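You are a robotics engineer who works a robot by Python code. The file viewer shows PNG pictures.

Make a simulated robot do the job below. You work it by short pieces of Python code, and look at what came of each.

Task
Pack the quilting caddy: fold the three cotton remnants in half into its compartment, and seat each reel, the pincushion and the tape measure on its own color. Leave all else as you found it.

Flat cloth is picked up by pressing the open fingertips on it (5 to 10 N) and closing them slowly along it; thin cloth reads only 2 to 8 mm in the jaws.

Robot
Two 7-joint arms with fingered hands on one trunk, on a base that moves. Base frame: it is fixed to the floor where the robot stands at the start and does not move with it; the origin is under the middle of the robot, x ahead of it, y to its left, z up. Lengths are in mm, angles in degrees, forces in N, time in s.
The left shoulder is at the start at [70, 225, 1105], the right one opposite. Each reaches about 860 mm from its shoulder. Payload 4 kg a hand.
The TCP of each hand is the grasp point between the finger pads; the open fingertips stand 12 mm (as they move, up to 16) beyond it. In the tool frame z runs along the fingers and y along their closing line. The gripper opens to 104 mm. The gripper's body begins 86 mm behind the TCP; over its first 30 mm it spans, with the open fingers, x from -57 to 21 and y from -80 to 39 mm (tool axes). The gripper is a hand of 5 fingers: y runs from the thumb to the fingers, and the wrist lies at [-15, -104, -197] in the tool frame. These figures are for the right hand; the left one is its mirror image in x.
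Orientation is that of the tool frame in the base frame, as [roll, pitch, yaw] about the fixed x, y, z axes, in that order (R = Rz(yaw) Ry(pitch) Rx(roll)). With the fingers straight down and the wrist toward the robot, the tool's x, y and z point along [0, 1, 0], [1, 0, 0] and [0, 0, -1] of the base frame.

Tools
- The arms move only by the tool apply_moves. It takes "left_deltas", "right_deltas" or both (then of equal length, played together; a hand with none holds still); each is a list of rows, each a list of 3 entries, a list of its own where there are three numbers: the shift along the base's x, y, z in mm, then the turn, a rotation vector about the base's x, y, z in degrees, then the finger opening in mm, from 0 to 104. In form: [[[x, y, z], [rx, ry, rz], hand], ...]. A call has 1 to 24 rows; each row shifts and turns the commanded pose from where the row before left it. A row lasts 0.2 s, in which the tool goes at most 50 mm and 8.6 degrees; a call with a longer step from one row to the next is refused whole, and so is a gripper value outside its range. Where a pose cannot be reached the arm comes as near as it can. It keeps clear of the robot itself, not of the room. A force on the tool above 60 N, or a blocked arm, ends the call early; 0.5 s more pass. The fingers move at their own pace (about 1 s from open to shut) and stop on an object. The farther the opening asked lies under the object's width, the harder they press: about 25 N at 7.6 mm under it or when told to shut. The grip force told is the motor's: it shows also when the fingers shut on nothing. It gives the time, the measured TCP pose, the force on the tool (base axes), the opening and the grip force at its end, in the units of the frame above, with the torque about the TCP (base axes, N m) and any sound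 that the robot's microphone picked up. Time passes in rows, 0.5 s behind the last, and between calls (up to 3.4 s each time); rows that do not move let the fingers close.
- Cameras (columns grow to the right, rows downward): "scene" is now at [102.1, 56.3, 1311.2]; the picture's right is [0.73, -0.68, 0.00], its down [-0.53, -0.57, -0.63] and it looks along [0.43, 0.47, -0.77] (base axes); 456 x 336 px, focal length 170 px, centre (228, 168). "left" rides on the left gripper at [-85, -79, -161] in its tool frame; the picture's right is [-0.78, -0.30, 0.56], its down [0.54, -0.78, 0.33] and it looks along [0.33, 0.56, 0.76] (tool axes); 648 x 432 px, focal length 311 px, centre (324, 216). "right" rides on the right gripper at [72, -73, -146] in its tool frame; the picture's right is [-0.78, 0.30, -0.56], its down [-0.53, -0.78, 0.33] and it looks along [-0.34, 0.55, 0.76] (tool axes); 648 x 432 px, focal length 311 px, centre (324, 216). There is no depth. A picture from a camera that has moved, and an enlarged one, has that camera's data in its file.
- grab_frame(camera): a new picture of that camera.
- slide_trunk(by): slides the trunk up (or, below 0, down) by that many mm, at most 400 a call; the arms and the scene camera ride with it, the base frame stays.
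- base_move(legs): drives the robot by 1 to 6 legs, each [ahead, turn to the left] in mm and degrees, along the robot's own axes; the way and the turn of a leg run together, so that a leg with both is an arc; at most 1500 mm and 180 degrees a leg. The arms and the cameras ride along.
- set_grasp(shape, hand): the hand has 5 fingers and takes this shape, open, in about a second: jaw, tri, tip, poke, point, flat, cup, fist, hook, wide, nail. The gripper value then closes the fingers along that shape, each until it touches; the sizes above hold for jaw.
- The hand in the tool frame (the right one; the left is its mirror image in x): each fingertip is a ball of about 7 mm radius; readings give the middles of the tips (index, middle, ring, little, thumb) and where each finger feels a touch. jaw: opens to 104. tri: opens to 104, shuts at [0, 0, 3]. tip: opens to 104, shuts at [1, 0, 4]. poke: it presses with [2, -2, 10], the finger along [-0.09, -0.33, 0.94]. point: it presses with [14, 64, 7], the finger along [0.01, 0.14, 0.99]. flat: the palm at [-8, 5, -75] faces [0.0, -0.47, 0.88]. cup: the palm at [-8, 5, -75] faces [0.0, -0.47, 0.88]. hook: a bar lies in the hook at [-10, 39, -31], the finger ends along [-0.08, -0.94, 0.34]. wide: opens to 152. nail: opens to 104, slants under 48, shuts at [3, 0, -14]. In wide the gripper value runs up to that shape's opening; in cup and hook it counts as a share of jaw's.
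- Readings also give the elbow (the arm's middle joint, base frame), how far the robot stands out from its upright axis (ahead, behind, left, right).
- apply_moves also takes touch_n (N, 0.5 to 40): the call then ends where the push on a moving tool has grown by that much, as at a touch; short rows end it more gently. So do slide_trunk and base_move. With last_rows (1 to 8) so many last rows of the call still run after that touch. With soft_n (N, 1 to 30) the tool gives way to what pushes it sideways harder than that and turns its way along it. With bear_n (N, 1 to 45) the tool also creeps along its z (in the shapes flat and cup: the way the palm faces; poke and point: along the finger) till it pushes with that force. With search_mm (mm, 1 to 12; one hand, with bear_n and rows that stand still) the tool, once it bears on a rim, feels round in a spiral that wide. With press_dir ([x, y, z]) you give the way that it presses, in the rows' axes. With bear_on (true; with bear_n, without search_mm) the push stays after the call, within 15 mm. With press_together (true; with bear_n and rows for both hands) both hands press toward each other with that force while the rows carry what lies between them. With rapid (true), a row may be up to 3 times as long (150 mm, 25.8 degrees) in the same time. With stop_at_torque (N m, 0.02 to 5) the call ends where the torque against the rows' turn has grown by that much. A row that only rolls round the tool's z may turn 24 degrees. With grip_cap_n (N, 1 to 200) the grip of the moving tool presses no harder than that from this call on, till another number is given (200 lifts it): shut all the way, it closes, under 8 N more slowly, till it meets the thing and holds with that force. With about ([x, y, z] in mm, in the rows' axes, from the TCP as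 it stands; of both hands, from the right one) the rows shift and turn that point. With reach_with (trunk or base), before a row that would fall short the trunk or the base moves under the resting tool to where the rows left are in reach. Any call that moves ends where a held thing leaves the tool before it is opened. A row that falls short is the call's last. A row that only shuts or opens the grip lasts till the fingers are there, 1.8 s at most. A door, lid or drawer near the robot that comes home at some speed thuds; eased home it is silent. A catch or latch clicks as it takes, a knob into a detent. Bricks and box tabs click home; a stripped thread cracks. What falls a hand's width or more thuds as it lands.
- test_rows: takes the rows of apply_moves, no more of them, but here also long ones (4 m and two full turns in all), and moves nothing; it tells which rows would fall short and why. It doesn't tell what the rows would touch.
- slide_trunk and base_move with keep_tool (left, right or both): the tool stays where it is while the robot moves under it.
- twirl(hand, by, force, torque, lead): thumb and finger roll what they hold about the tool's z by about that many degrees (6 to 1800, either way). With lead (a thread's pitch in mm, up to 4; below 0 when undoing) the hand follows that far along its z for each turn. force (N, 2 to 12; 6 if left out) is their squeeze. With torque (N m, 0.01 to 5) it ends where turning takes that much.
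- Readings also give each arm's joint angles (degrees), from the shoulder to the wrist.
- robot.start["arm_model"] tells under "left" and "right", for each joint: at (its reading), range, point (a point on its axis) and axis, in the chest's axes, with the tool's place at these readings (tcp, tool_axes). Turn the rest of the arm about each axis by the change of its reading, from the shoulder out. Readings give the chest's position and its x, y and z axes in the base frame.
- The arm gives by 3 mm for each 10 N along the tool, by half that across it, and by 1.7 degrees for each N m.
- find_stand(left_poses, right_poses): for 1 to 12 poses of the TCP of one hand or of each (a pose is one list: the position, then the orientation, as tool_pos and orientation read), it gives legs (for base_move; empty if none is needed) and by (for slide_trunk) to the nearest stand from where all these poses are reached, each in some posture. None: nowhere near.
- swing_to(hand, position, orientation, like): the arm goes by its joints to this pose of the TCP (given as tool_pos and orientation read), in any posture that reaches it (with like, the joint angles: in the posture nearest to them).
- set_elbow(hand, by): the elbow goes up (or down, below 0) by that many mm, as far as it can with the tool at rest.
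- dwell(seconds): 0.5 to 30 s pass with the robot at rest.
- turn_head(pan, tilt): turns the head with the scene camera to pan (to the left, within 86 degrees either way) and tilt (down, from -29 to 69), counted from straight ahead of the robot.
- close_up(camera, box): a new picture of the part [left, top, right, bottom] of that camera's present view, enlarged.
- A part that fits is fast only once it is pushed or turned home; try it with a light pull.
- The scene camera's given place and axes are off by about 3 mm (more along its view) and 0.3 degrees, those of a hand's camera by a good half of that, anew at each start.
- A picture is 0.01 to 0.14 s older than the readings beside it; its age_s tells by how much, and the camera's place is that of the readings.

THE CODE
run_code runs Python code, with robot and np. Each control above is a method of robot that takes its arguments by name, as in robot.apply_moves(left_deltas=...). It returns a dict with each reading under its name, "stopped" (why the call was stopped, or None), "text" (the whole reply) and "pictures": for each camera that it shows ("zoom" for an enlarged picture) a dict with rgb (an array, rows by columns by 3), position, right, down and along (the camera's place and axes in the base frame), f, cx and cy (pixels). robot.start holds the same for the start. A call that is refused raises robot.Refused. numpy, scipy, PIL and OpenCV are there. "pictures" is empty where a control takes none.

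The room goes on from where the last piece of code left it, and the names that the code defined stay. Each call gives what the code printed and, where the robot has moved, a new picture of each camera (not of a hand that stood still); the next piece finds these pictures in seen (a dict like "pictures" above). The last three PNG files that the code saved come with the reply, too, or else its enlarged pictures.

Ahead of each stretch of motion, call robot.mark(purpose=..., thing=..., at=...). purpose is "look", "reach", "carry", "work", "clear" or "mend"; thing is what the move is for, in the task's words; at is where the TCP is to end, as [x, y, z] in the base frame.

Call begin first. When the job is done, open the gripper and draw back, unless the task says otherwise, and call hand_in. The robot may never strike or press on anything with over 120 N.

Request:
begin()

```text
The code runs in /workdir/runs/start0.
clock: 0.0
left_tool_pos: [330.6, 463.6, 972.4]
left_orientation: [-179.9, 0.1, 90.0]
left_ft_force: [0.0, 0.0, 0.0]
left_moment: [0.0, 0.0, 0.0]
left_gripper_width: 103.7
left_grip_force: 0.1
left_shape: jaw
left_fingertips: [[-5.9, 58.3, 3.2], [11.0, 59.0, 3.7], [27.8, 59.8, -0.3], [43.0, 56.4, -18.9], [0.1, -59.3, 1.9]]
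left_joint angles: [-16.6, 54.4, 60.8, 130.5, 75.5, -104.3, 8.4]
left_elbow: [28.1, 503.0, 932.0]
right_tool_pos: [507.0, 39.4, 1043.6]
right_orientation: [-179.9, -0.2, 90.0]
right_ft_force: [0.0, 0.0, 0.0]
right_moment: [0.0, 0.0, 0.0]
right_gripper_width: 103.7
right_grip_force: 0.1
right_shape: jaw
right_fingertips: [[5.5, 57.7, 3.5], [-11.5, 59.1, 4.4], [-27.4, 58.6, 0.2], [-43.3, 57.2, -18.8], [0.6, -59.2, 2.1]]
right_joint angles: [102.2, 13.0, -79.0, 101.3, -112.8, 99.0, -95.7]
right_elbow: [388.0, -280.0, 1178.0]
trunk travel left (down, up): [-600.0, 340.0]
robot x, y, heading: [0.6, -1.3, -0.1]
stands out: [580.0, 270.0, 580.0, 340.0]
chest position: [0.2, 0.2, 1104.9]
chest axes: [[1.0, 0.0, -0.0001], [0.0, 1.0, -0.0002], [0.0001, 0.0002, 1.0]]
head pan, tilt: [47.2, 50.6]
at 0 s; pictures: scene, right, left
```

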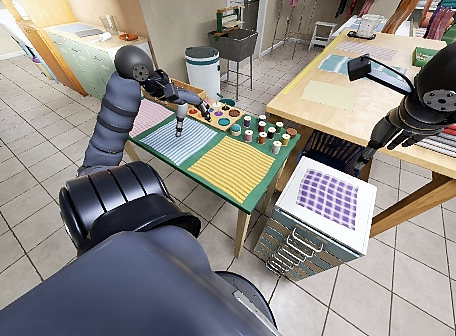

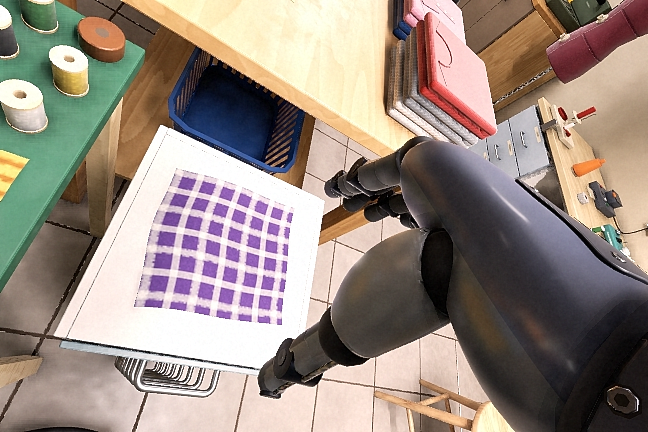

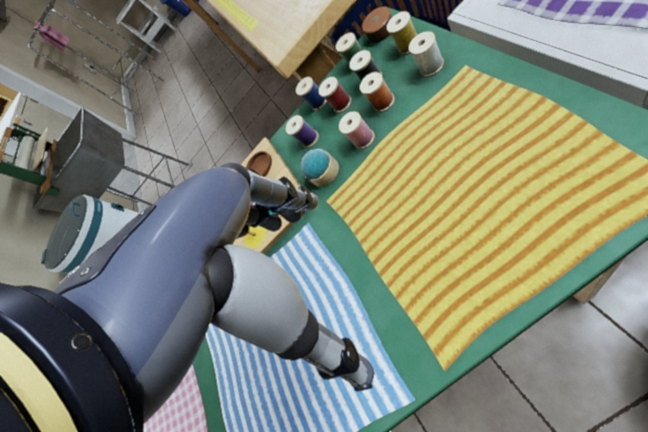

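```python
import numpy as np, json
from PIL import Image
print(robot.start.keys())
for k,v in robot.start.items():
    if k not in ('pictures','text'): print(k, v)
for c,p in robot.start['pictures'].items():
    print(c, {k:(v if k!='rgb' else v.shape) for k,v in p.items()})
r=robot.close_up(camera='scene', box=[110,60,310,210])
z=r['pictures']['zoom']; print({k:(v if k!='rgb' else v.shape) for k,v in z.items()})
r=robot.close_up(camera='scene', box=[190,85,300,165])
r=robot.close_up(camera='scene', box=[130,60,240,140])
```

```text
dict_keys(['stopped', 'text', 'clock', 'left_tool_pos', 'left_orientation', 'left_ft_force', 'left_moment', 'left_gripper_width', 'left_grip_force', 'left_shape', 'left_fingertips', 'left_joint angles', 'left_elbow', 'right_tool_pos', 'right_orientation', 'right_ft_force', 'right_moment', 'right_gripper_width', 'right_grip_force', 'right_shape', 'right_fingertips', 'right_joint angles', 'right_elbow', 'trunk travel left (down, up)', 'robot x, y, heading', 'stands out', 'chest position', 'chest axes', 'head pan, tilt', 'pictures', 'arm_model'])
stopped None
clock 0.0
left_tool_pos [330.6, 463.6, 972.4]
left_orientation [-179.9, 0.1, 90.0]
left_ft_force [0.0, 0.0, 0.0]
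left_moment [0.0, 0.0, 0.0]
left_gripper_width 103.7
left_grip_force 0.1
left_shape jaw
left_fingertips [[-5.9, 58.3, 3.2], [11.0, 59.0, 3.7], [27.8, 59.8, -0.3], [43.0, 56.4, -18.9], [0.1, -59.3, 1.9]]
left_joint angles [-16.6, 54.4, 60.8, 130.5, 75.5, -104.3, 8.4]
left_elbow [28.1, 503.0, 932.0]
right_tool_pos [507.0, 39.4, 1043.6]
right_orientation [-179.9, -0.2, 90.0]
right_ft_force [0.0, 0.0, 0.0]
right_moment [0.0, 0.0, 0.0]
right_gripper_width 103.7
right_grip_force 0.1
right_shape jaw
right_fingertips [[5.5, 57.7, 3.5], [-11.5, 59.1, 4.4], [-27.4, 58.6, 0.2], [-43.3, 57.2, -18.8], [0.6, -59.2, 2.1]]
right_joint angles [102.2, 13.0, -79.0, 101.3, -112.8, 99.0, -95.7]
right_elbow [388.0, -280.0, 1178.0]
trunk travel left (down, up) [-600.0, 340.0]
robot x, y, heading [0.6, -1.3, -0.1]
stands out [580.0, 270.0, 580.0, 340.0]
chest position [0.2, 0.2, 1104.9]
chest axes [[1.0, 0.0, -0.0001], [0.0, 1.0, -0.0002], [0.0001, 0.0002, 1.0]]
head pan, tilt [47.2, 50.6]
arm_model {'left': {'at': [-16.61, 54.36, 60.81, 130.47, 75.47, -104.28, 8.45], 'range': [[-66.0, 170.0], [-23.0, 147.0], [-147.0, 147.0], [2.0, 144.0], [-164.0, 164.0], [-115.0, 115.0], [-172.0, 172.0]], 'point': [[69.9, 154.8, 0.1], [69.9, 224.8, 0.1], [53.4, 305.3, -55.1], [28.3, 503.2, -173.3], [95.8, 508.2, -98.0], [226.0, 478.5, 65.1], [259.1, 478.5, 21.1]], 'axis': [[0.0, -1.0, -0.0002], [0.9583, 0.0001, -0.2857], [0.1665, -0.8128, 0.5583], [0.7234, -0.2841, -0.6293], [-0.6178, 0.1407, -0.7737], [-0.1169, -0.9894, -0.0865], [-0.6012, 0.0012, 0.7991]], 'slides': [False, False, False, False, False, False, False], 'tcp': [330.3, 463.2, -132.2], 'tool_axes': [[-0.0004, 1.0, -0.0018], [1.0, 0.0004, -0.0007], [-0.0007, -0.0018, -1.0]]}, 'right': {'at': [102.25, 13.03, -79.02, 101.28, -112.78, 98.98, -95.74],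 'range': [[-66.0, 170.0], [-23.0, 147.0], [-147.0, 147.0], [2.0, 144.0], [-164.0, 164.0], [-115.0, 115.0], [-172.0, 172.0]], 'point': [[69.9, -155.2, 0.0], [69.9, -225.2, 0.0], [164.1, -247.5, 20.5], [387.5, -280.5, 72.9], [405.5, -183.8, 96.6], [402.6, 23.2, 136.3], [435.6, 23.4, 92.3]], 'axis': [[0.0, -1.0, -0.0002], [0.2123, 0.0002, -0.9772], [0.9521, -0.2255, 0.2068], [-0.2503, -0.1858, 0.9502], [-0.0139, 0.982, 0.1884], [-0.7956, 0.1033, -0.5969], [0.6004, 0.003, -0.7997]], 'slides': [False, False, False, False, False, False, False], 'tcp': [506.7, 39.0, -61.1], 'tool_axes': [[0.0009, 1.0, 0.0044], [1.0, -0.0009, -0.0018], [-0.0018, 0.0044, -1.0]]}}
scene {'position': array([ 102.1,   56.3, 1311.2]), 'right': array([ 0.7333, -0.6799,  0.    ]), 'down': array([-0.5256, -0.5669, -0.6343]), 'along': array([ 0.4313,  0.4652, -0.773 ]), 'f': 169.9, 'cx': 228.0, 'cy': 168.0, 'age_s': 0.046, 'rgb': (336, 456, 3)}
right {'position': array([ 433.9,  110.8, 1189.3]), 'right': array([ 0.2963, -0.7776,  0.5545]), 'down': array([-0.7801, -0.5321, -0.3293]), 'along': array([ 0.5511, -0.3351, -0.7642]), 'f': 310.6, 'cx': 324.0, 'cy': 216.0, 'age_s': 0.02, 'rgb': (432, 648, 3)}
left {'position': array([ 250.8,  379.6, 1132.9]), 'right': array([-0.2972, -0.7777, -0.554 ]), 'down': array([-0.7763,  0.5346, -0.334 ]), 'along': array([ 0.5559,  0.3308, -0.7627]), 'f': 310.6, 'cx': 324.0, 'cy': 216.0, 'age_s': 0.047, 'rgb': (432, 648, 3)}
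{'position': array([ 102.1,   56.3, 1311.2]), 'right': array([ 0.7333, -0.6799,  0.    ]), 'down': array([-0.5256, -0.5669, -0.6343]), 'along': array([ 0.4313,  0.4652, -0.773 ]), 'f': 380.7, 'cx': 268.3, 'cy': 241.9, 'age_s': 0.046, 'rgb': (336, 456, 3)}
at 0 s; pictures: 002_zoom.png, 003_zoom.png, 004_zoom.png
```

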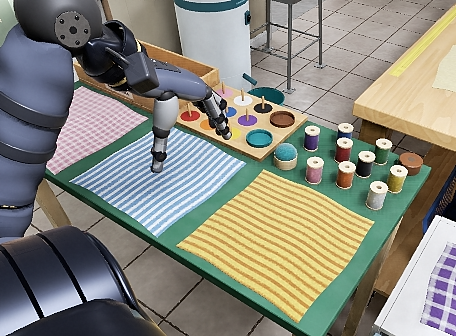

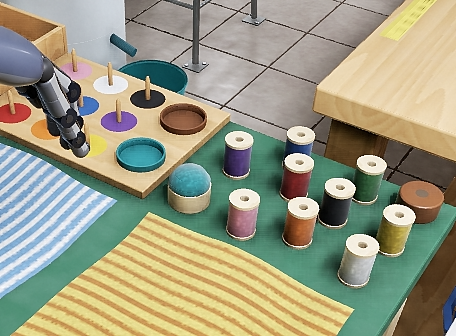

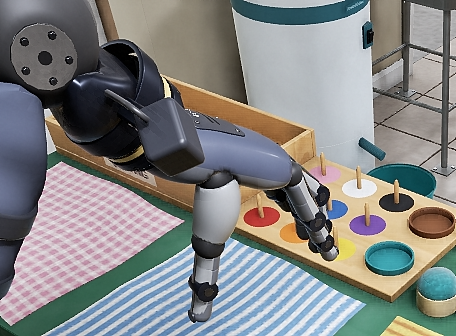

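```python
import cv2
from scipy.spatial.transform import Rotation as Rot
np.set_printoptions(precision=1, suppress=True, linewidth=150)
def ray(p,u,v):
    d=np.array(p['along'])+ (u-p['cx'])/p['f']*np.array(p['right'])+(v-p['cy'])/p['f']*np.array(p['down'])
    return np.array(p['position'],float), d/np.linalg.norm(d)
def onz(p,u,v,z):
    o,d=ray(p,u,v); return o+d*(z-o[2])/d[2]
def proj(p,X):
    d=np.array(X,float)-p['position']; a=d@p['along']
    return np.array([p['cx']+p['f']*(d@p['right'])/a, p['cy']+p['f']*(d@p['down'])/a]).T
def tri(obs):
    A=np.zeros((3,3));b=np.zeros(3);rs=[]
    for p,u,v in obs:
        o,d=ray(p,u,v);M=np.eye(3)-np.outer(d,d);A+=M;b+=M@o;rs.append((o,M))
    X=np.linalg.solve(A,b)
    return X,np.array([np.linalg.norm(M@(X-o)) for o,M in rs])
def show(p,name,s=2,box=None):
    im=p['rgb'] if isinstance(p,dict) else p
    if box: im=im[box[1]:box[3],box[0]:box[2]]
    Image.fromarray(cv2.resize(np.ascontiguousarray(im),None,fx=s,fy=s,interpolation=cv2.INTER_CUBIC)).save(name)
def zoom(cam,box):
    return robot.close_up(camera=cam,box=list(box))['pictures']['zoom']
S0=robot.start['pictures']
zs=zoom('scene',[205,95,305,170]); zl=zoom('left',[240,0,500,200]); zs2=zoom('scene',[160,110,300,220])
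show(zs,'a.png',2); show(zl,'b.png',2); show(zs2,'c.png',2)
```

```text
at 0 s; pictures: a.png, b.png, c.png
```

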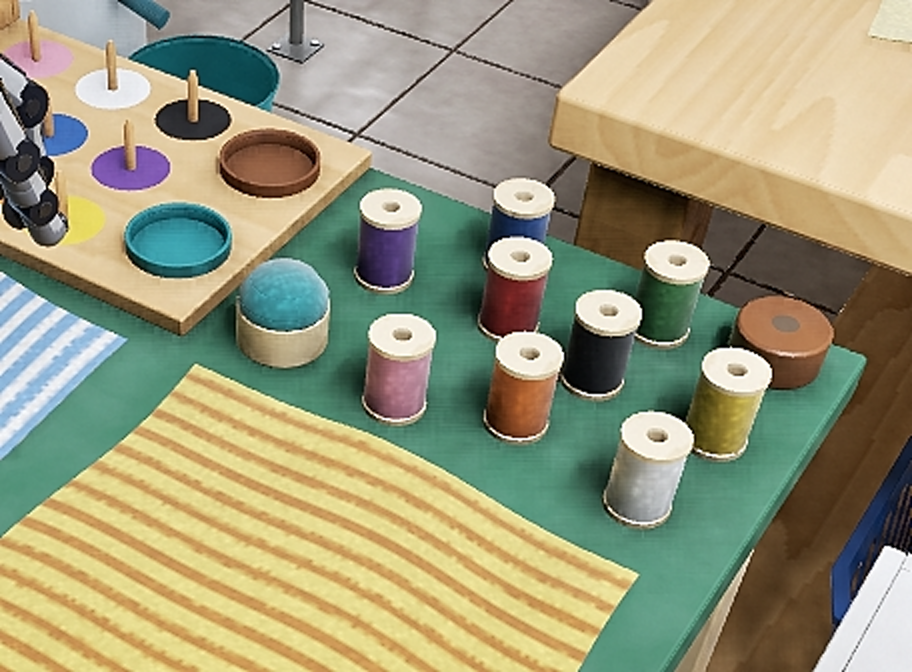

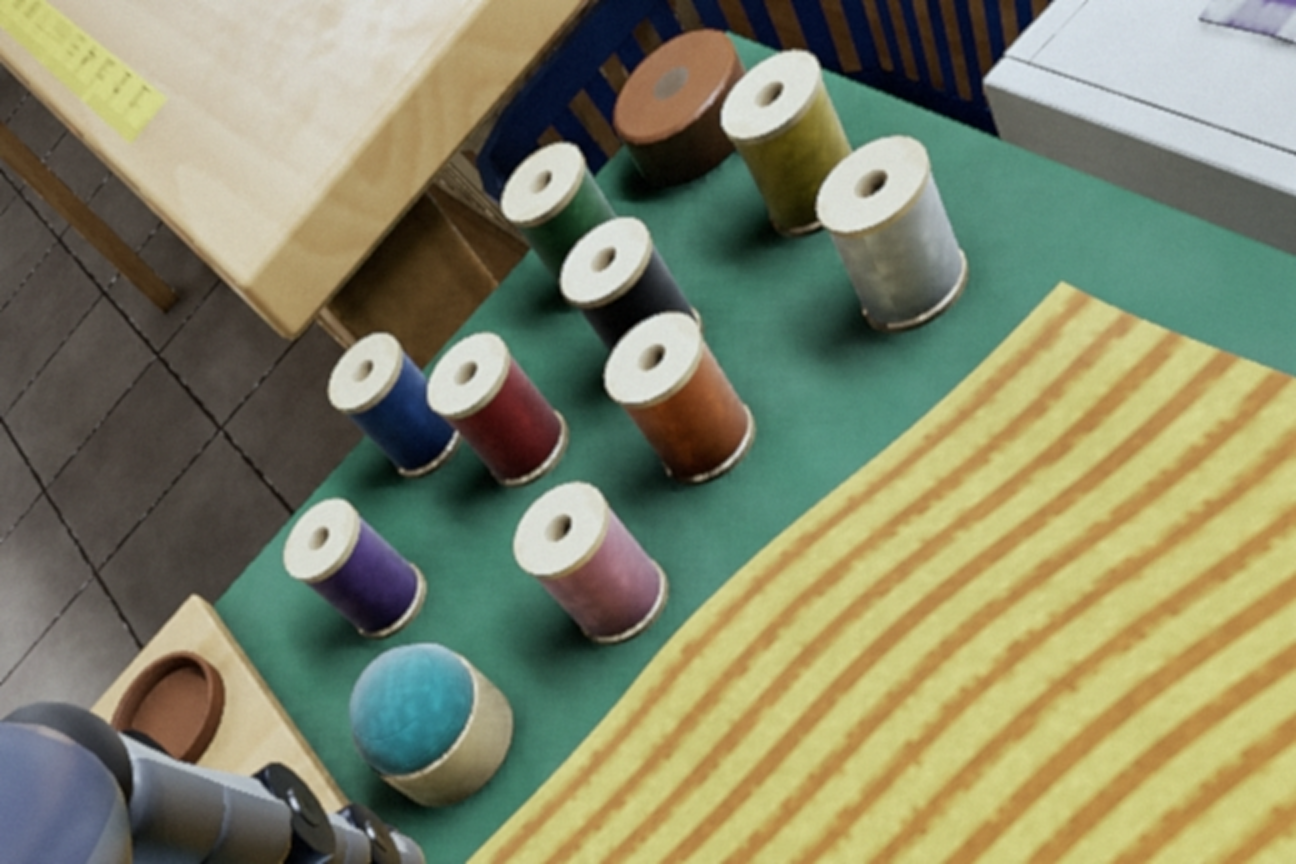

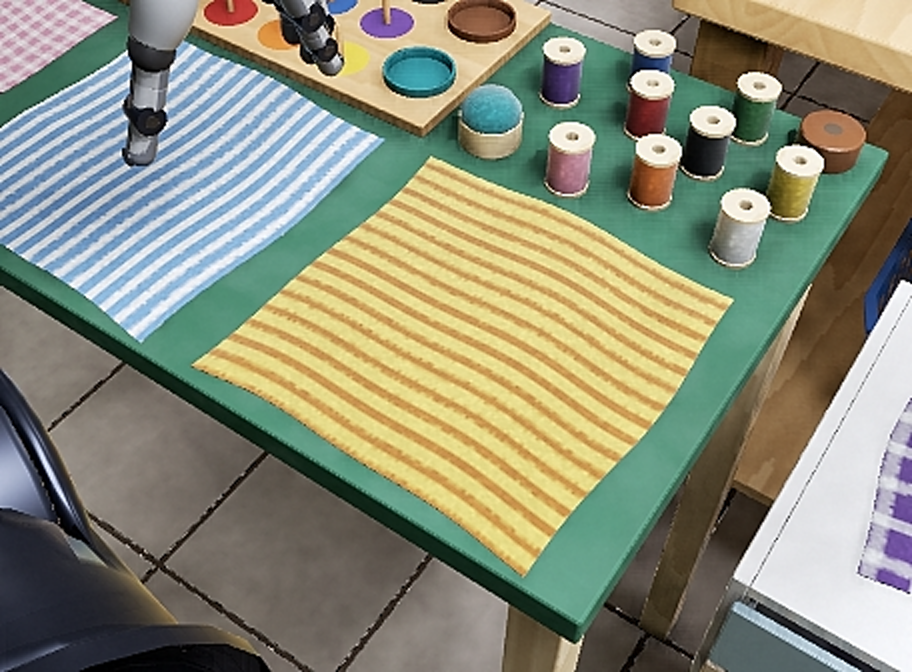

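```python
pairs={'purple':((390,207),(319,539)),'blue':((523,196),(364,370)),'red':((520,257),(466,373)),'green':((677,260),(542,181)),
'black':((608,311),(604,259)),'pink':((402,334),(559,528)),'orange':((529,354),(652,356)),'yellow':((736,369),(769,93)),'white':((657,435),(872,183)),
'tape':((785,323),(671,82)),'clothcorner':((637,575),(1062,283)),'caddycorner':((371,153),(194,595))}
P0={}
for k,(a,b) in pairs.items():
    X,e=tri([(zs,a[0]/2,a[1]/2),(zl,b[0]/2,b[1]/2)]); P0[k]=X; print(k,X,e)
print(tri([(zs2,191/2,365/2),(S0['left'],445,371)]))
print(tri([(zs2,430/2,157/2),(S0['left'],327,202)]))
print(tri([(zs2,141/2,342/2),(S0['left'],415,400)]))
print(tri([(zs2,384/2,140/2),(S0['left'],309,224)]))
```

```text
purple [637.8 498.3 842.2] [0.1 0.1]
blue [695.8 456.6 842.9] [0.1 0.1]
red [655.8 424.8 841.4] [0.2 0.2]
green [711.7 368.8 841.5] [0.1 0.1]
black [653.8 367.4 841.4] [0.2 0.2]
pink [565.5 423.  842.4] [0. 0.]
orange [600.1 372.6 841.7] [0.5 0.5]
yellow [663.1 299.2 841.6] [0.2 0.2]
white [598.7 296.8 841.4] [0.2 0.2]
tape [734.5 313.3 821.8] [0.1 0.1]
clothcorner [562.3 268.5 797.9] [0.7 0.7]
caddycorner [707.  573.8 809.2] [0.1 0.1]
(array([265.2, 465.7, 799.9]), array([1., 1.]))
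(array([509.9, 511.5, 801. ]), array([0., 0.]))
(array([252.8, 505.2, 797.9]), array([0.8, 0.8]))
(array([497.2, 550.3, 800.5]), array([0.6, 0.6]))
at 0 s; pictures: none, as the robot has not moved
```

```python
def ortho(p,z,x0,x1,y0,y1,s=1.0,grid=50,name=None):
    # picture: up = +x, left = +y
    H=int((x1-x0)*s);W=int((y1-y0)*s)
    xs=x1-(np.arange(H)+.5)/s; ys=y1-(np.arange(W)+.5)/s
    X=np.stack(np.broadcast_arrays(xs[:,None],ys[None,:],z),-1).reshape(-1,3)
    uv=proj(p,X).reshape(H,W,2).astype(np.float32)-.5
    im=cv2.remap(np.ascontiguousarray(p['rgb']),uv[...,0],uv[...,1],cv2.INTER_CUBIC)
    im[(((X-p['position'])@p['along'])<0).reshape(H,W)]=0
    if grid:
        for x in np.arange(np.ceil(x0/grid)*grid,x1,grid):
            r=int((x1-x)*s); im[r:r+1,::3]=255; cv2.putText(im,str(int(x)),(2,r-2),0,.4,(255,0,0),1)
        for y in np.arange(np.ceil(y0/grid)*grid,y1,grid):
            c=int((y1-y)*s); im[::3,c:c+1]=255; cv2.putText(im,str(int(y)),(c+2,12),0,.4,(255,0,0),1)
    if name: Image.fromarray(im).save(name)
    return im
z1=zoom('scene',[100,50,320,220])
ortho(z1,797,100,900,100,1400,1.0,100,'a.png')
ortho(S0['scene'],797,-400,1200,-500,1600,0.5,200,'b.png')
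z2=zoom('scene',[120,70,210,140]); show(z2,'c.png',2)
```

```text
at 0 s; pictures: a.png, b.png, c.png
```

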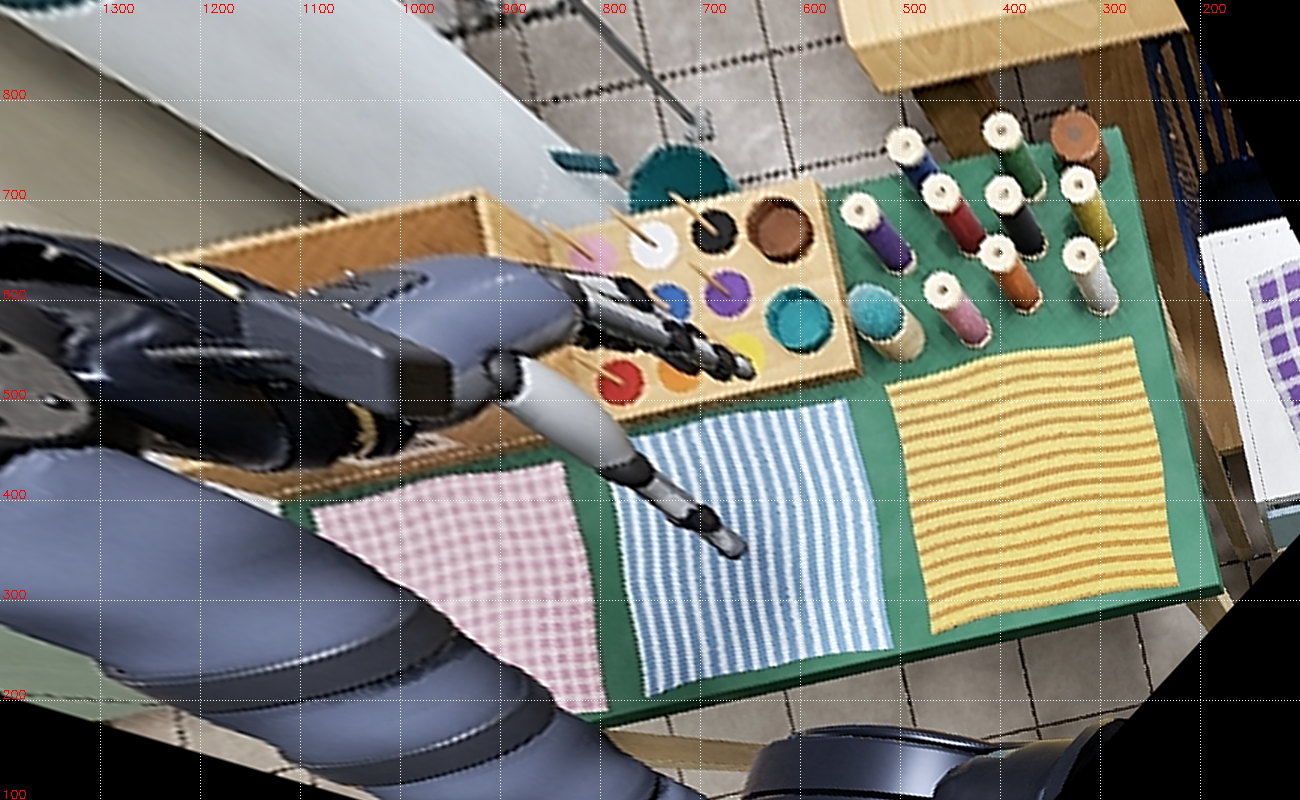

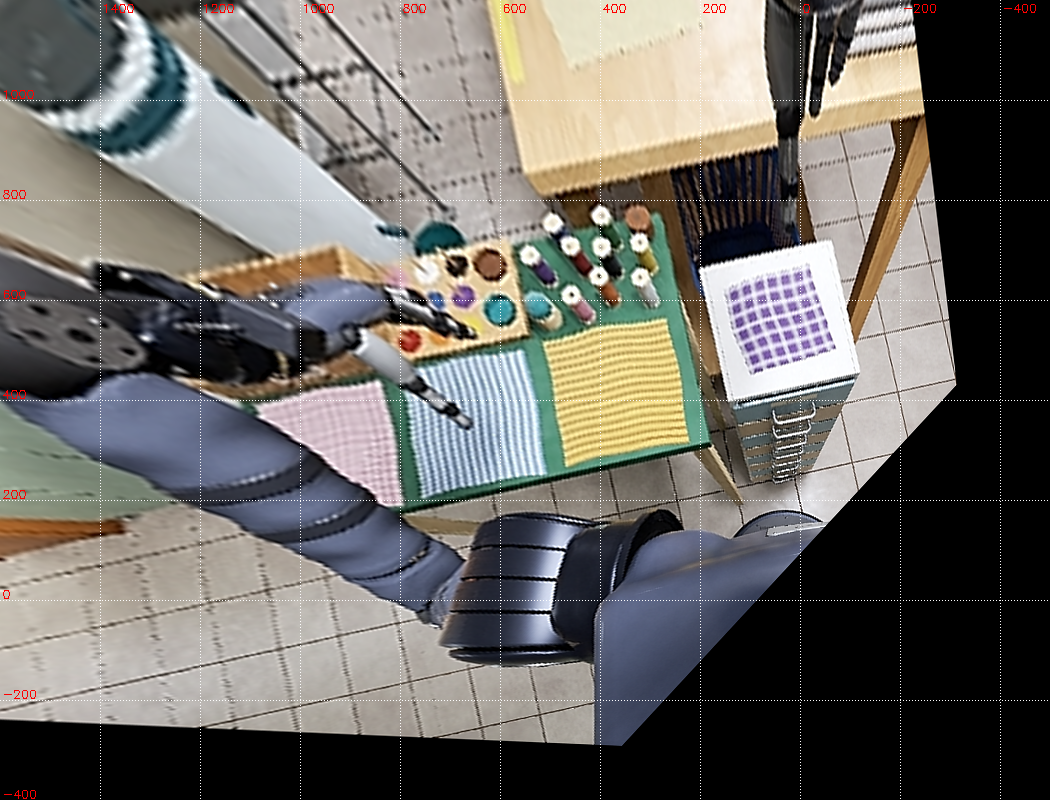

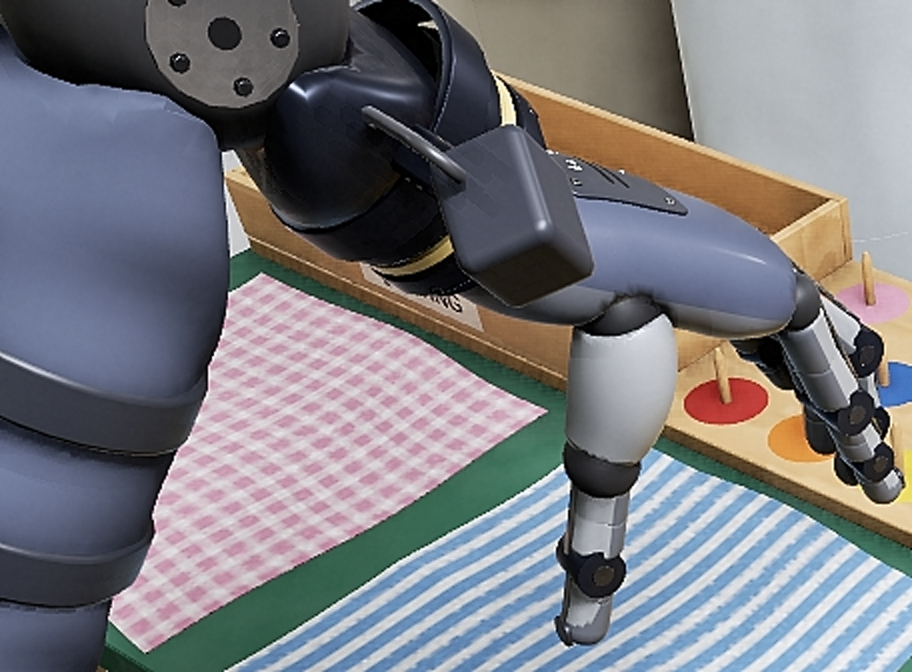

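```python
robot.mark(purpose='look',thing='way to the table',at=[330.6,463.6,972.4])
r=robot.turn_head(pan=86,tilt=42)
print(r['text'])
p=robot.grab_frame(camera='scene')['pictures']['scene']; S1=p
show(p,'a.png',2.5)
ortho(p,0,-1500,1000,-300,2200,0.4,250,'b.png')
```

```text
clock: 1.4
left_tool_pos: [330.5, 463.6, 972.4]
left_orientation: [-179.9, 0.1, 90.0]
left_ft_force: [-0.3, 0.2, -0.9]
left_moment: [-0.05, -0.14, -0.01]
left_gripper_width: 103.7
left_grip_force: 0.1
left_shape: jaw
left_fingertips: [[-5.9, 58.3, 3.2], [11.0, 59.0, 3.7], [27.8, 59.8, -0.3], [43.0, 56.4, -18.9], [0.1, -59.3, 1.9]]
left_joint angles: [-16.6, 54.4, 60.8, 130.5, 75.5, -104.3, 8.4]
left_elbow: [28.1, 503.0, 932.0]
right_tool_pos: [507.0, 39.4, 1043.7]
right_orientation: [-179.9, -0.2, 90.0]
right_ft_force: [-0.5, -0.1, -0.1]
right_moment: [0.0, -0.07, 0.01]
right_gripper_width: 103.7
right_grip_force: 0.0
right_shape: jaw
right_fingertips: [[5.5, 57.7, 3.5], [-11.5, 59.1, 4.4], [-27.4, 58.6, 0.2], [-43.3, 57.2, -18.8], [0.6, -59.2, 2.1]]
right_joint angles: [102.2, 13.0, -79.0, 101.3, -112.8, 99.0, -95.7]
right_elbow: [388.0, -280.0, 1178.0]
trunk travel left (down, up): [-600.0, 340.0]
robot x, y, heading: [0.6, -1.3, -0.1]
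stands out: [580.0, 270.0, 580.0, 340.0]
chest position: [0.1, 0.2, 1104.9]
chest axes: [[1.0, 0.0, -0.0001], [0.0, 1.0, -0.0002], [0.0001, 0.0002, 1.0]]
head pan, tilt: [85.9, 42.0]
at 1 s; pictures: scene, a.png, b.png
```

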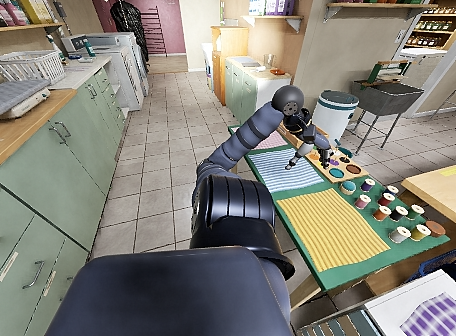

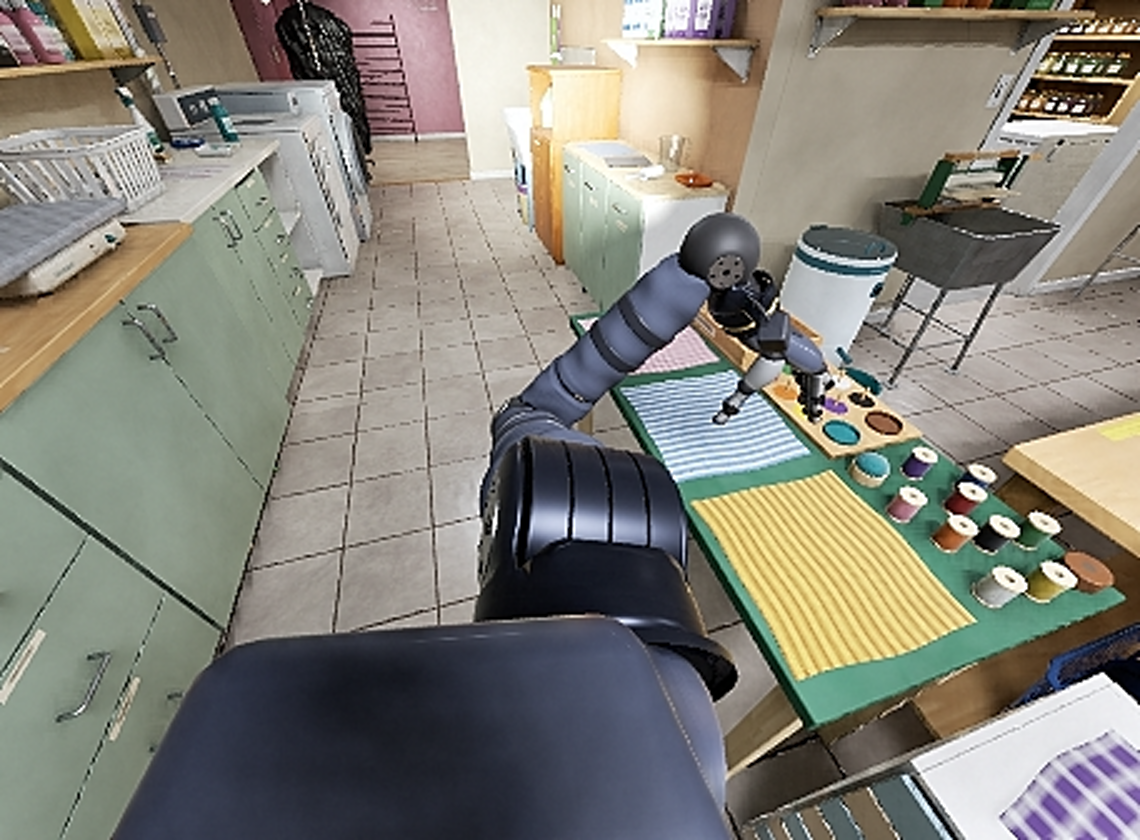

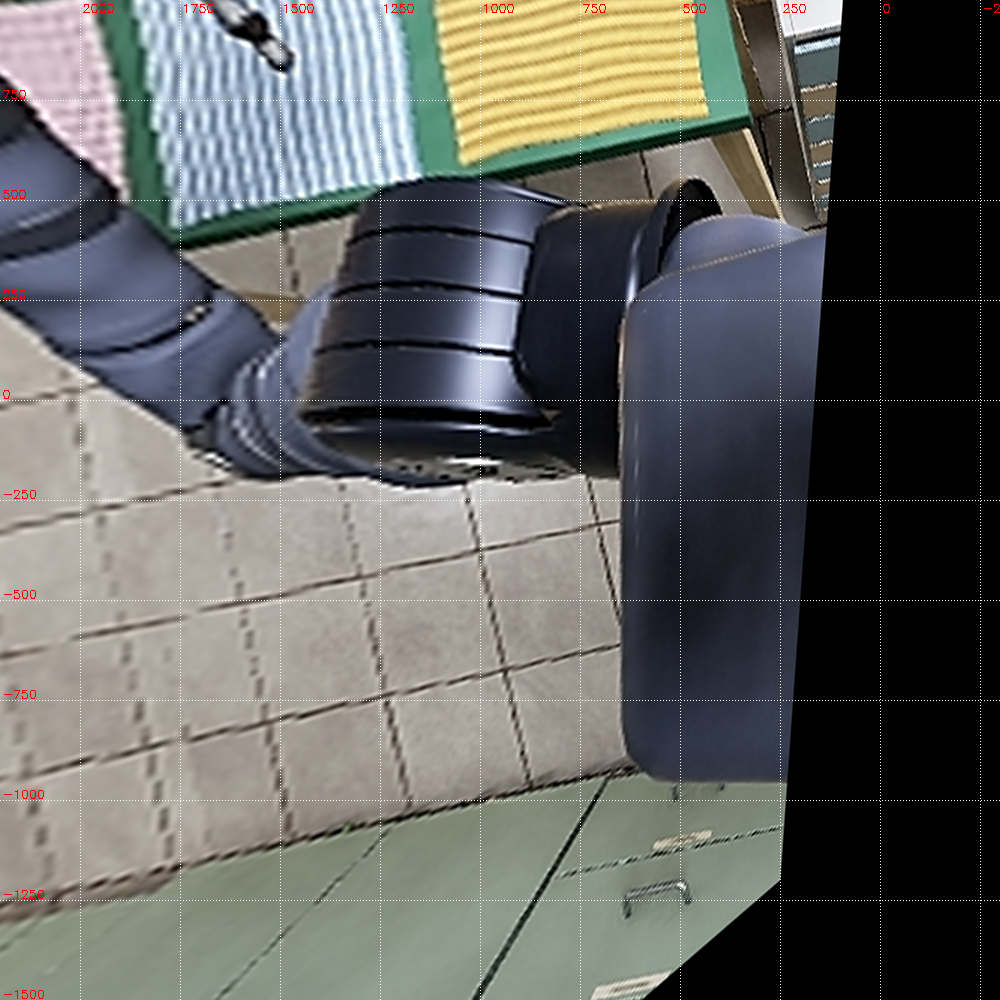

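```python
from scipy.optimize import least_squares
print(onz(S1,570/2.5,317/2.5,797), onz(S1,810/2.5,722/2.5,797), onz(S1,1124/2.5,592/2.5,797), onz(zs2,584/2,627/2,797), onz(zs2,886/2,152/2,797))
print('counter',onz(S1,0,410/2.5,900),onz(S1,190/2.5,225/2.5,900))
O=np.array([308.,178.,0]); TH=11.0
Rt=Rot.from_euler('z',TH,degrees=True).as_matrix()
def T2B(p): return O+Rt@np.array(p,float)
def B2T(p): return (np.array(p,float)-O)@Rt
print(B2T(onz(S1,570/2.5,317/2.5,797)),B2T(onz(S1,0,410/2.5,900)))
for k,v in P0.items(): print(k,B2T(v))
AM=robot.start['arm_model']
def fk(side,q,full=False):
    m=AM[side]; R=np.eye(3); t=np.zeros(3); pts=[]
    for i in range(7):
        ax=np.array(m['axis'][i]); ax=ax/np.linalg.norm(ax); pt=np.array(m['point'][i])
        pts.append(R@pt+t)
        Ri=Rot.from_rotvec(ax*np.radians(q[i]-m['at'][i])).as_matrix()
        t=R@(pt-Ri@pt)+t; R=R@Ri
    p=R@np.array(m['tcp'])+t; Rr=R@np.array(m['tool_axes']).T
    return (p,Rr,pts) if full else (p,Rr)
def ik(side,p,R,q0,w=0.002):
    m=AM[side]; lo,hi=np.array(m['range']).T; q0=np.clip(np.array(q0,float),lo+2.1,hi-2.1)
    def f(q):
        pp,RR=fk(side,q)
        return np.r_[pp-p, 200*Rot.from_matrix(RR@R.T).as_rotvec(), w*(q-q0)*10]
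    s=least_squares(f,q0,bounds=(lo+2,hi-2),max_nfev=60)
    return s.x, np.linalg.norm(s.fun[:6])
R0=Rot.from_euler('xyz',[180,0,90],degrees=True).as_matrix()
def Rz(a): return Rot.from_euler('z',a,degrees=True).as_matrix()
def Ry(a): return Rot.from_euler('y',a,degrees=True).as_matrix()
def Rx(a): return Rot.from_euler('x',a,degrees=True).as_matrix()
def reach(side,pt,Rtab,stand,q0=None,h=1105):
    a,b,hd=stand; Rb=Rz(hd)
    p=Rb.T@(np.array(pt,float)-[a,b,h]); R=Rb.T@Rtab
    if q0 is None: q0=[30,40,50,90,60,-60,0] if side=='left' else [30,40,-50,90,-60,60,0]
    q,e=ik(side,p,R,q0); pts=fk(side,q,True)[2]
    return q,round(e,1),Rb@pts[3]+[a,b,h]
for st in [(-280,520,-20),(-280,520,0),(-280,520,12)]:
    print(st)
    for nm,side,pt,R in [('yelL','left',(148,255,808),R0),('yelR','right',(148,85,808),R0),('bluL','left',(148,545,808),R0),('bluR','right',(148,375,808),R0),
       ('pinkL','left',(148,840,808),R0),('pinkR','right',(148,670,808),R0),('boxL','left',(420,850,830),Ry(-15)@R0),('boxR','right',(420,680,830),Ry(-15)@R0),
       ('tape','right',(445,50,810),R0),('peg','right',(420,570,850),R0)]:
        print(' ',nm,*reach(side,pt,R,st))
```

```text
[ 125.2 1054.2  797. ] [312.  182.8 797. ] [779.6 288.5 797. ] [316.8 179.2 797. ] [772.1 282.9 797. ]
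counter [-777.9  636.6  900. ] [-997.5 1515.   900. ]
[-12.3 895.  797. ] [-978.4  657.3  900. ]
purple [384.8 251.4 842.2]
blue [433.8 199.5 842.9]
red [388.5 175.9 841.4]
green [432.7 110.3 841.5]
black [375.6 119.9 841.4]
pink [299.5 191.4 842.4]
orange [323.9 135.3 841.7]
yellow [371.6  51.2 841.6]
white [308.   61.2 841.4]
tape [444.5  51.4 821.8]
clothcorner [266.9  40.4 797.9]
caddycorner [467.2 312.4 809.2]
(-280, 520, -20)
  yelL [  50.6   -7.6  -67.6   89.3    7.  -113.    84.6] 0.1 [ 81.6 561.7 904.8]
  yelR [ 47.1  59.3 -53.5 107.7  55.6 -59.8  24.3] 0.0 [-252.5  -22.8  989.6]
  bluL [   4.2    8.7  -23.7  140.6  -17.3 -113.    34.8] 0.0 [-83.3 732.2 779.9]
  bluR [  23.7    3.8  -41.6  119.5    4.1 -100.4   25.9] 0.0 [-156.6  226.5  808.8]
  pinkL [-23.1  17.4  50.  140.6  37.8 -93.8   1.6] 0.0 [-201.8  851.6  814.7]
  pinkR [ 61.8 -21.  -90.   87.7  25.9 -91.2  82.6] 18.0 [  4.7 322.4 963. ]
  boxL [ 11.5  34.   25.2  98.3  27.6 -69.8   1.4] 0.0 [ -4.9 862.9 845.2]
  boxR [ 71.1 -21.  -90.   53.7  19.9 -45.6  75.8] 87.6 [  23.   315.8 1007.6]
  tape [ 80.1   4.6 -81.1   7.1  94.5 -40.2 -23.8] 33.5 [  12.7  166.6 1051.3]
  peg [ 81.1 -21.  -89.9  42.6  51.7 -52.6  54.6] 44.2 [  34.8  311.4 1058.8]
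(-280, 520, 0)
  yelL [ 68.4 -21.  -89.9  77.4  31.5 -93.2  95. ] 19.0 [ 69.7 608.  994.1]
  yelR [ 22.6  99.5 -48.8 120.4  55.  -32.6  46.7] 0.0 [-213.1  -33.1 1146.5]
  bluL [  15.7   -0.5  -40.2  125.4  -14.7 -108.6   33.3] 0.0 [-105.9  729.1  791.7]
  bluR [   5.5    0.5  -15.3  135.4   -7.8 -104.6   11.4] 0.0 [-159.1  297.2  778.4]
  pinkL [ -2.4  32.8   9.8 132.7  31.4 -91.9  15.2] 0.0 [-202.1  926.3  828.9]
  pinkR [  23.4  -21.   -54.2   97.6  -24.2 -105.3   46.7] 0.0 [-79.4 428.2 832.3]
  boxL [ 35.4  17.3   0.9  83.1  18.4 -67.1  -3.1] 0.0 [-11.6 843.5 859.8]
  boxR [ 64.2 -21.  -58.3  40.1  -0.3 -64.3  60.7] 0.1 [ 66.3 428.9 983.1]
  tape [ 60.2  32.6 -18.9  39.   42.4 -62.1 -16.2] 0.1 [ 43.6 122.6 981.6]
  peg [ 56.6 -19.2 -20.6  53.5 -10.1 -79.2  28.1] 0.0 [ 58.4 410.1 950.5]
(-280, 520, 12)
  yelL [ 61.8 -21.  -90.   83.5  24.8 -82.4  88.8] 65.3 [ 29.6 675.8 962.9]
  yelR [-24.2 136.7 -51.3 124.  123.   29.1   6.9] 0.1 [ -12.4  103.6 1309. ]
  bluL [  19.8   -7.4  -47.8  116.1  -12.5 -104.5   31.7] 0.0 [-126.5  724.1  803.5]
  bluR [   0.3   13.8   -6.6  142.     0.4 -107.5   23. ] 9.3 [-127.7  244.   784.2]
  pinkL [ 13.8  25.9  -8.7 124.5  26.8 -93.6  12.2] 0.0 [-199.6  911.6  820.3]
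  pinkR [  55.7    5.   -77.1  107.3   19.7 -113.    91.5] 0.1 [106.7 362.3 922.6]
  boxL [ 45.    4.   -6.3  69.3  14.3 -62.2  -7.4] 0.0 [-21.  826.2 886.5]
  boxR [ 45.  -20.6 -17.5  62.4 -33.  -69.   38.2] 0.0 [ 35.2 481.1 901.5]
  tape [ 42.9  53.5 -15.8  55.2  54.5 -62.4  -8.1] 0.0 [ 36.8  89.2 971.1]
  peg [ 49.3  -5.8 -17.1  72.3  -8.5 -88.6  28. ] 0.0 [ 82.  407.  905.7]
at 1 s; pictures: none, as the robot has not moved
```

```python
for h in (1190,):
  for st in [(-280,490,-25),(-280,490,0),(-280,490,15),(-330,490,20)]:
    print(st,h)
    for nm,side,pt,R in [('yelL','left',(148,255,808),R0),('yelR','right',(148,85,808),R0),('bluL','left',(148,545,808),R0),('bluR','right',(148,375,808),R0),
       ('pinkL','left',(148,840,808),R0),('pinkR','right',(148,670,808),R0),('boxL','left',(420,850,830),Ry(-15)@R0),('boxR','right',(420,680,830),Ry(-15)@R0),
       ('tape','right',(445,50,810),R0),('peg','right',(420,570,850),R0),('pegL','left',(420,420,850),R0)]:
        print(' ',nm,*reach(side,pt,R,st,h=h))
```

```text
(-280, 490, -25) 1190
  yelL [ 16.3 -14.  -40.5  94.1 -33.8 -97.8  57.4] 0.0 [-66.6 536.7 890.1]
  yelR [ 41.8  45.9 -57.7 100.1  43.7 -55.3  24.4] 0.0 [-253.8  -19.1 1016.9]
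  bluL [-18.1   2.9  -7.2 137.7 -18.6 -87.3  28.3] 0.0 [-191.4  712.3  870.5]
  bluR [ 11.1  -6.  -42.6 106.8  -8.1 -83.8  17.2] 0.0 [-221.3  267.   872.3]
  pinkL [-29.4   5.8  56.6 128.8  38.6 -77.  -13.5] 0.0 [-237.   773.1  900. ]
  pinkR [ 39.2 -21.  -90.   80.7   4.3 -77.4  72.3] 46.4 [-81.6 300.1 956.9]
  boxL [  1.5  29.8  37.2  90.1  31.7 -57.5  -9.6] 0.0 [-26.6 812.6 910.3]
  boxR [ 57.6 -21.  -90.   54.2   3.5 -36.1  79.2] 141.7 [ -23.7  273.  1029. ]
  tape [ 71.3  -3.6 -60.2   7.1  69.6 -30.6 -21.7] 56.2 [ -11.2  158.  1094.1]
  peg [ 68.2 -21.  -90.   47.3  35.4 -42.6  60.7] 91.1 [  -0.7  262.3 1078.6]
  pegL [ 35.5   3.9  -8.9  80.7 -10.6 -83.6  30.6] 0.0 [ 74.3 594.1 933.2]
(-280, 490, 0) 1190
  yelL [ 46.1 -21.  -82.   71.    6.2 -93.   82.8] 0.1 [  8.7 578.2 983.3]
  yelR [ 22.3  87.2 -57.5 116.9  33.  -34.2  60.2] 0.0 [-187.7  -63.9 1163.7]
  bluL [  0.8   0.5 -31.9 121.1 -17.8 -89.1  27.2] 0.0 [-188.6  707.1  860.3]
  bluR [  2.1  14.1 -29.5 125.7  -6.2 -88.9  32. ] 0.0 [-180.7  194.3  868.4]
  pinkL [-10.9  25.5  13.7 122.4  27.9 -76.9   3. ] 0.0 [-247.2  861.1  896. ]
  pinkR [ 18.8 -21.  -56.5  84.5 -26.6 -91.5  54. ] 0.0 [-102.2  398.6  907.7]
  boxL [ 30.9  16.1   5.4  73.   21.  -54.5 -11.9] 0.0 [-30.5 808.4 928.8]
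  boxR [ 66.9 -21.  -89.8  31.8  17.5 -50.3  80. ] 23.1 [  66.7  401.7 1072.2]
  tape [ 54.7  26.9 -15.2  33.7  38.5 -52.6 -18. ] 0.1 [  43.   120.3 1034.2]
  peg [ 55.7 -21.  -25.9  38.6 -10.5 -65.3  36. ] 0.0 [  52.   391.2 1033.2]
  pegL [ 53.7 -21.  -22.   41.7 -13.3 -66.1  33.1] 0.0 [  47.   589.7 1024.2]
(-280, 490, 15) 1190
  yelL [ 44.5 -21.  -90.   77.3   8.  -78.8  81. ] 50.9 [-31.3 647.8 975.6]
  yelR [-35.6 121.9 -42.9 121.3 139.5  36.4 -14. ] 0.1 [  23.4   40.8 1313.9]
  bluL [  7.6  -6.4 -42.6 110.  -16.  -86.4  24.3] 0.0 [-202.2  691.9  868.4]
  bluR [-14.3  10.3  -8.8 135.6  -9.  -86.6  26.3] 0.0 [-199.   220.8  870. ]
  pinkL [  7.4  21.2  -7.5 113.   23.6 -78.8   1.3] 0.0 [-243.6  853.8  886.7]
  pinkR [  7.  -21.  -37.9  97.1 -40.8 -89.7  44.2] 0.0 [-136.8  429.6  890.6]
  boxL [ 44.8   0.6  -2.3  53.2  16.5 -47.7 -18.2] 0.0 [-33.  792.  970.2]
  boxR [ 42.9 -21.  -14.5  49.7 -41.2 -57.5  48.4] 0.0 [ 29.2 467.  979. ]
  tape [ 31.8  52.5 -14.7  55.   54.9 -52.   -5.2] 0.0 [  32.8   73.  1025.8]
  peg [ 44.3  -2.7 -22.2  66.3  -7.8 -78.5  36.2] 0.1 [ 74.7 375.9 967.3]
  pegL [ 72.1 -21.  -89.9  35.8  43.1 -48.6  57. ] 38.7 [  41.4  667.2 1097.7]
(-330, 490, 20) 1190
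  yelL [ 46.5 -21.  -90.   73.4   9.9 -67.1  77.6] 77.4 [-89.2 671.3 983. ]
  yelR [  57.6  108.3 -105.5  115.4 -162.    21.3  -96.9] 0.1 [-148.3  -23.3 1231. ]
  bluL [ 15.7 -12.6 -42.4  96.1 -12.9 -82.   22.3] 0.0 [-217.7  679.5  886.9]
  bluR [  69.6   65.6 -109.8  131.2 -162.    75.   -73.8] 0.2 [  45.7   75.6 1130.1]
  pinkL [ 19.8  13.2 -14.2  99.   20.3 -77.6  -2.5] 0.0 [-245.6  835.3  893.4]
  pinkR [  80.2    9.  -112.2   95.5 -137.2   84.1  -60.4] 0.0 [ 127.3  381.6 1126.6]
  boxL [ 68.5  -6.2 -12.4   7.2  31.4 -24.3 -27.3] 12.0 [ -34.4  794.5 1088.1]
  boxR [ 50.7 -13.  -15.8  40.4 -34.4 -54.6  52.2] 0.1 [  29.6  466.1 1001.9]
  tape [  66.9   66.3  -93.1   48.6  -90.2   27.3 -170. ] 18.3 [  43.4   73.4 1129.8]
  peg [  81.    20.8 -101.5   57.4 -126.4   57.2 -106.4] 0.0 [ 138.6  315.9 1136.8]
  pegL [ 70.8 -21.  -90.   36.8  40.3 -38.5  56.8] 92.6 [ -27.2  693.8 1091.3]
at 1 s; pictures: none, as the robot has not moved
```

```python
KEYS=['clock','stopped','left_tool_pos','left_orientation','left_ft_force','left_gripper_width','left_grip_force','left_elbow','left_joint angles','right_tool_pos','right_orientation','right_ft_force','right_gripper_width','right_grip_force','right_elbow','right_joint angles','robot x, y, heading','chest position']
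ST=dict(robot.start)
def upd(r,pr=True):
    global ST
    ST.update({k:v for k,v in r.items() if k!='pictures'})
    if pr:
        print('t',r['clock'],'stop',r['stopped'],'base',r.get('robot x, y, heading'),'chest z',r['chest position'][2])
        for s in ('left','right'):
            if s+'_tool_pos' in r:
                print(' ',s,'T',B2T(r[s+'_tool_pos']),'ori',r[s+'_orientation'],'F',r[s+'_ft_force'],'w',r[s+'_gripper_width'],'g',r[s+'_grip_force'],'elbT',B2T(r[s+'_elbow']),'q',r[s+'_joint angles'])
    return r
robot.mark(purpose='reach',thing='cotton remnants',at=list(T2B([-90,1020,1042])))
upd(robot.slide_trunk(by=70),False)
upd(robot.turn_head(pan=0,tilt=55),False)
r=upd(robot.base_move(legs=[[0,101.1],[533,0],[99,-75]]))
print(r['text'])
```

```text
t 15.6 stop None base [-79.7, 610.9, 27.4] chest z 1174.9
  left T [-111.9 1036.3 1042. ] ori [-179.9, 0.1, 117.6] F [0.0, 0.4, -1.0] w 103.7 g 0.2 elbT [-413.1  988.  1001. ] q [-16.5, 54.3, 60.6, 130.5, 75.4, -104.3, 8.5]
  right T [ 178.2  680.3 1113.6] ori [-179.9, -0.2, 117.5] F [-0.3, 0.2, -1.7] w 103.7 g 0.1 elbT [ 154.7  339.7 1248. ] q [102.2, 13.1, -79.0, 101.2, -112.8, 98.9, -95.8]
clock: 15.6
left_tool_pos: [0.4, 1173.9, 1042.0]
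left_orientation: [-179.9, 0.1, 117.6]
left_ft_force: [0.0, 0.4, -1.0]
left_moment: [0.13, -0.15, 0.1]
left_gripper_width: 103.7
left_grip_force: 0.2
left_shape: jaw
left_fingertips: [[-5.9, 58.3, 3.2], [11.0, 59.0, 3.7], [27.8, 59.8, -0.3], [43.0, 56.4, -18.9], [0.1, -59.3, 1.9]]
left_joint angles: [-16.5, 54.3, 60.6, 130.5, 75.4, -104.3, 8.5]
left_elbow: [-286.0, 1069.0, 1001.0]
right_tool_pos: [353.1, 879.8, 1113.6]
right_orientation: [-179.9, -0.2, 117.5]
right_ft_force: [-0.3, 0.2, -1.7]
right_moment: [0.02, -0.25, 0.06]
right_gripper_width: 103.7
right_grip_force: 0.1
right_shape: jaw
right_fingertips: [[5.5, 57.7, 3.5], [-11.5, 59.1, 4.4], [-27.4, 58.6, 0.2], [-43.3, 57.2, -18.8], [0.6, -59.2, 2.1]]
right_joint angles: [102.2, 13.1, -79.0, 101.2, -112.8, 98.9, -95.8]
right_elbow: [395.0, 541.0, 1248.0]
trunk travel left (down, up): [-670.0, 270.0]
robot x, y, heading: [-79.7, 610.9, 27.4]
stands out: [580.0, 270.0, 580.0, 340.0]
chest position: [-78.3, 610.5, 1174.9]
chest axes: [[0.8864, 0.4629, -0.0001], [-0.4629, 0.8864, -0.0005], [-0.0001, 0.0005, 1.0]]
head pan, tilt: [0.0, 55.1]
at 16 s; pictures: scene, right, left
```

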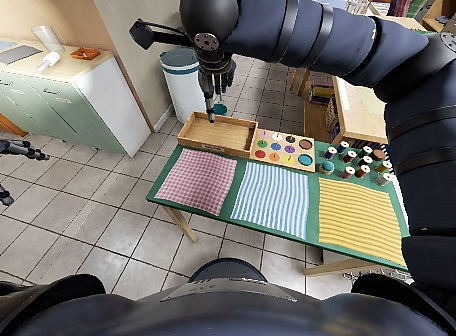

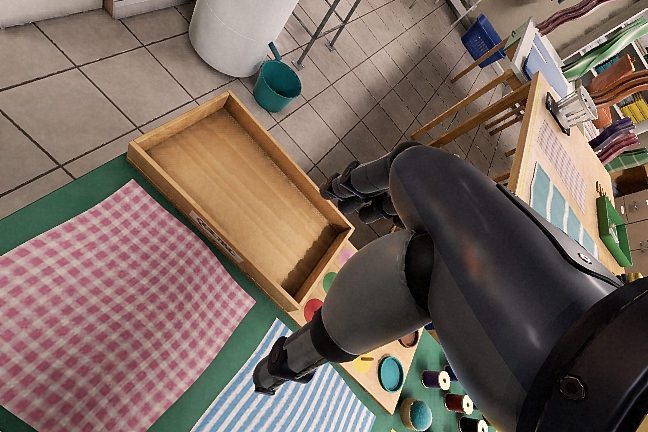

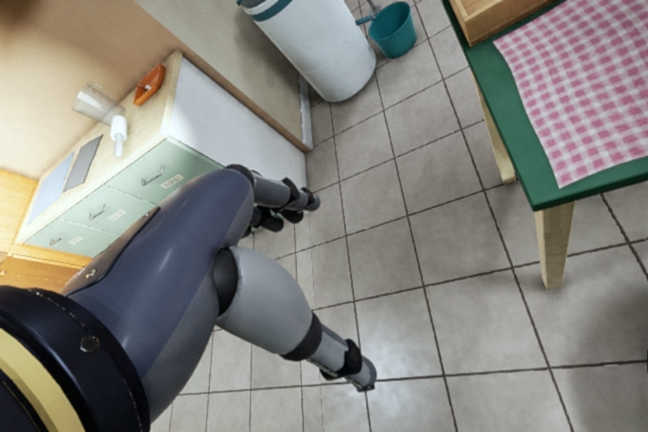

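```python
def toT(p):
    q=dict(p); q['position']=B2T(p['position'])
    for k in ('right','down','along'): q[k]=np.array(p[k])@Rt
    return q
def zoomT(cam,box): return toT(zoom(cam,box))
def grabT(cam): return toT(robot.grab_frame(camera=cam)['pictures'][cam])
A1=zoomT('scene',[165,100,265,174]); A2=zoomT('right',[110,75,370,325]); A3=zoomT('scene',[245,118,325,177])
show(A1,'a.png',2); show(A2,'b.png',2); show(A3,'c.png',2)
print(A1['position'],A2['position'],A2['rgb'].shape)
```

```text
[-179.8  533.1 1375.4] [  86.8  727.4 1264.5] (432, 648, 3)
at 16 s; pictures: a.png, b.png, c.png
```

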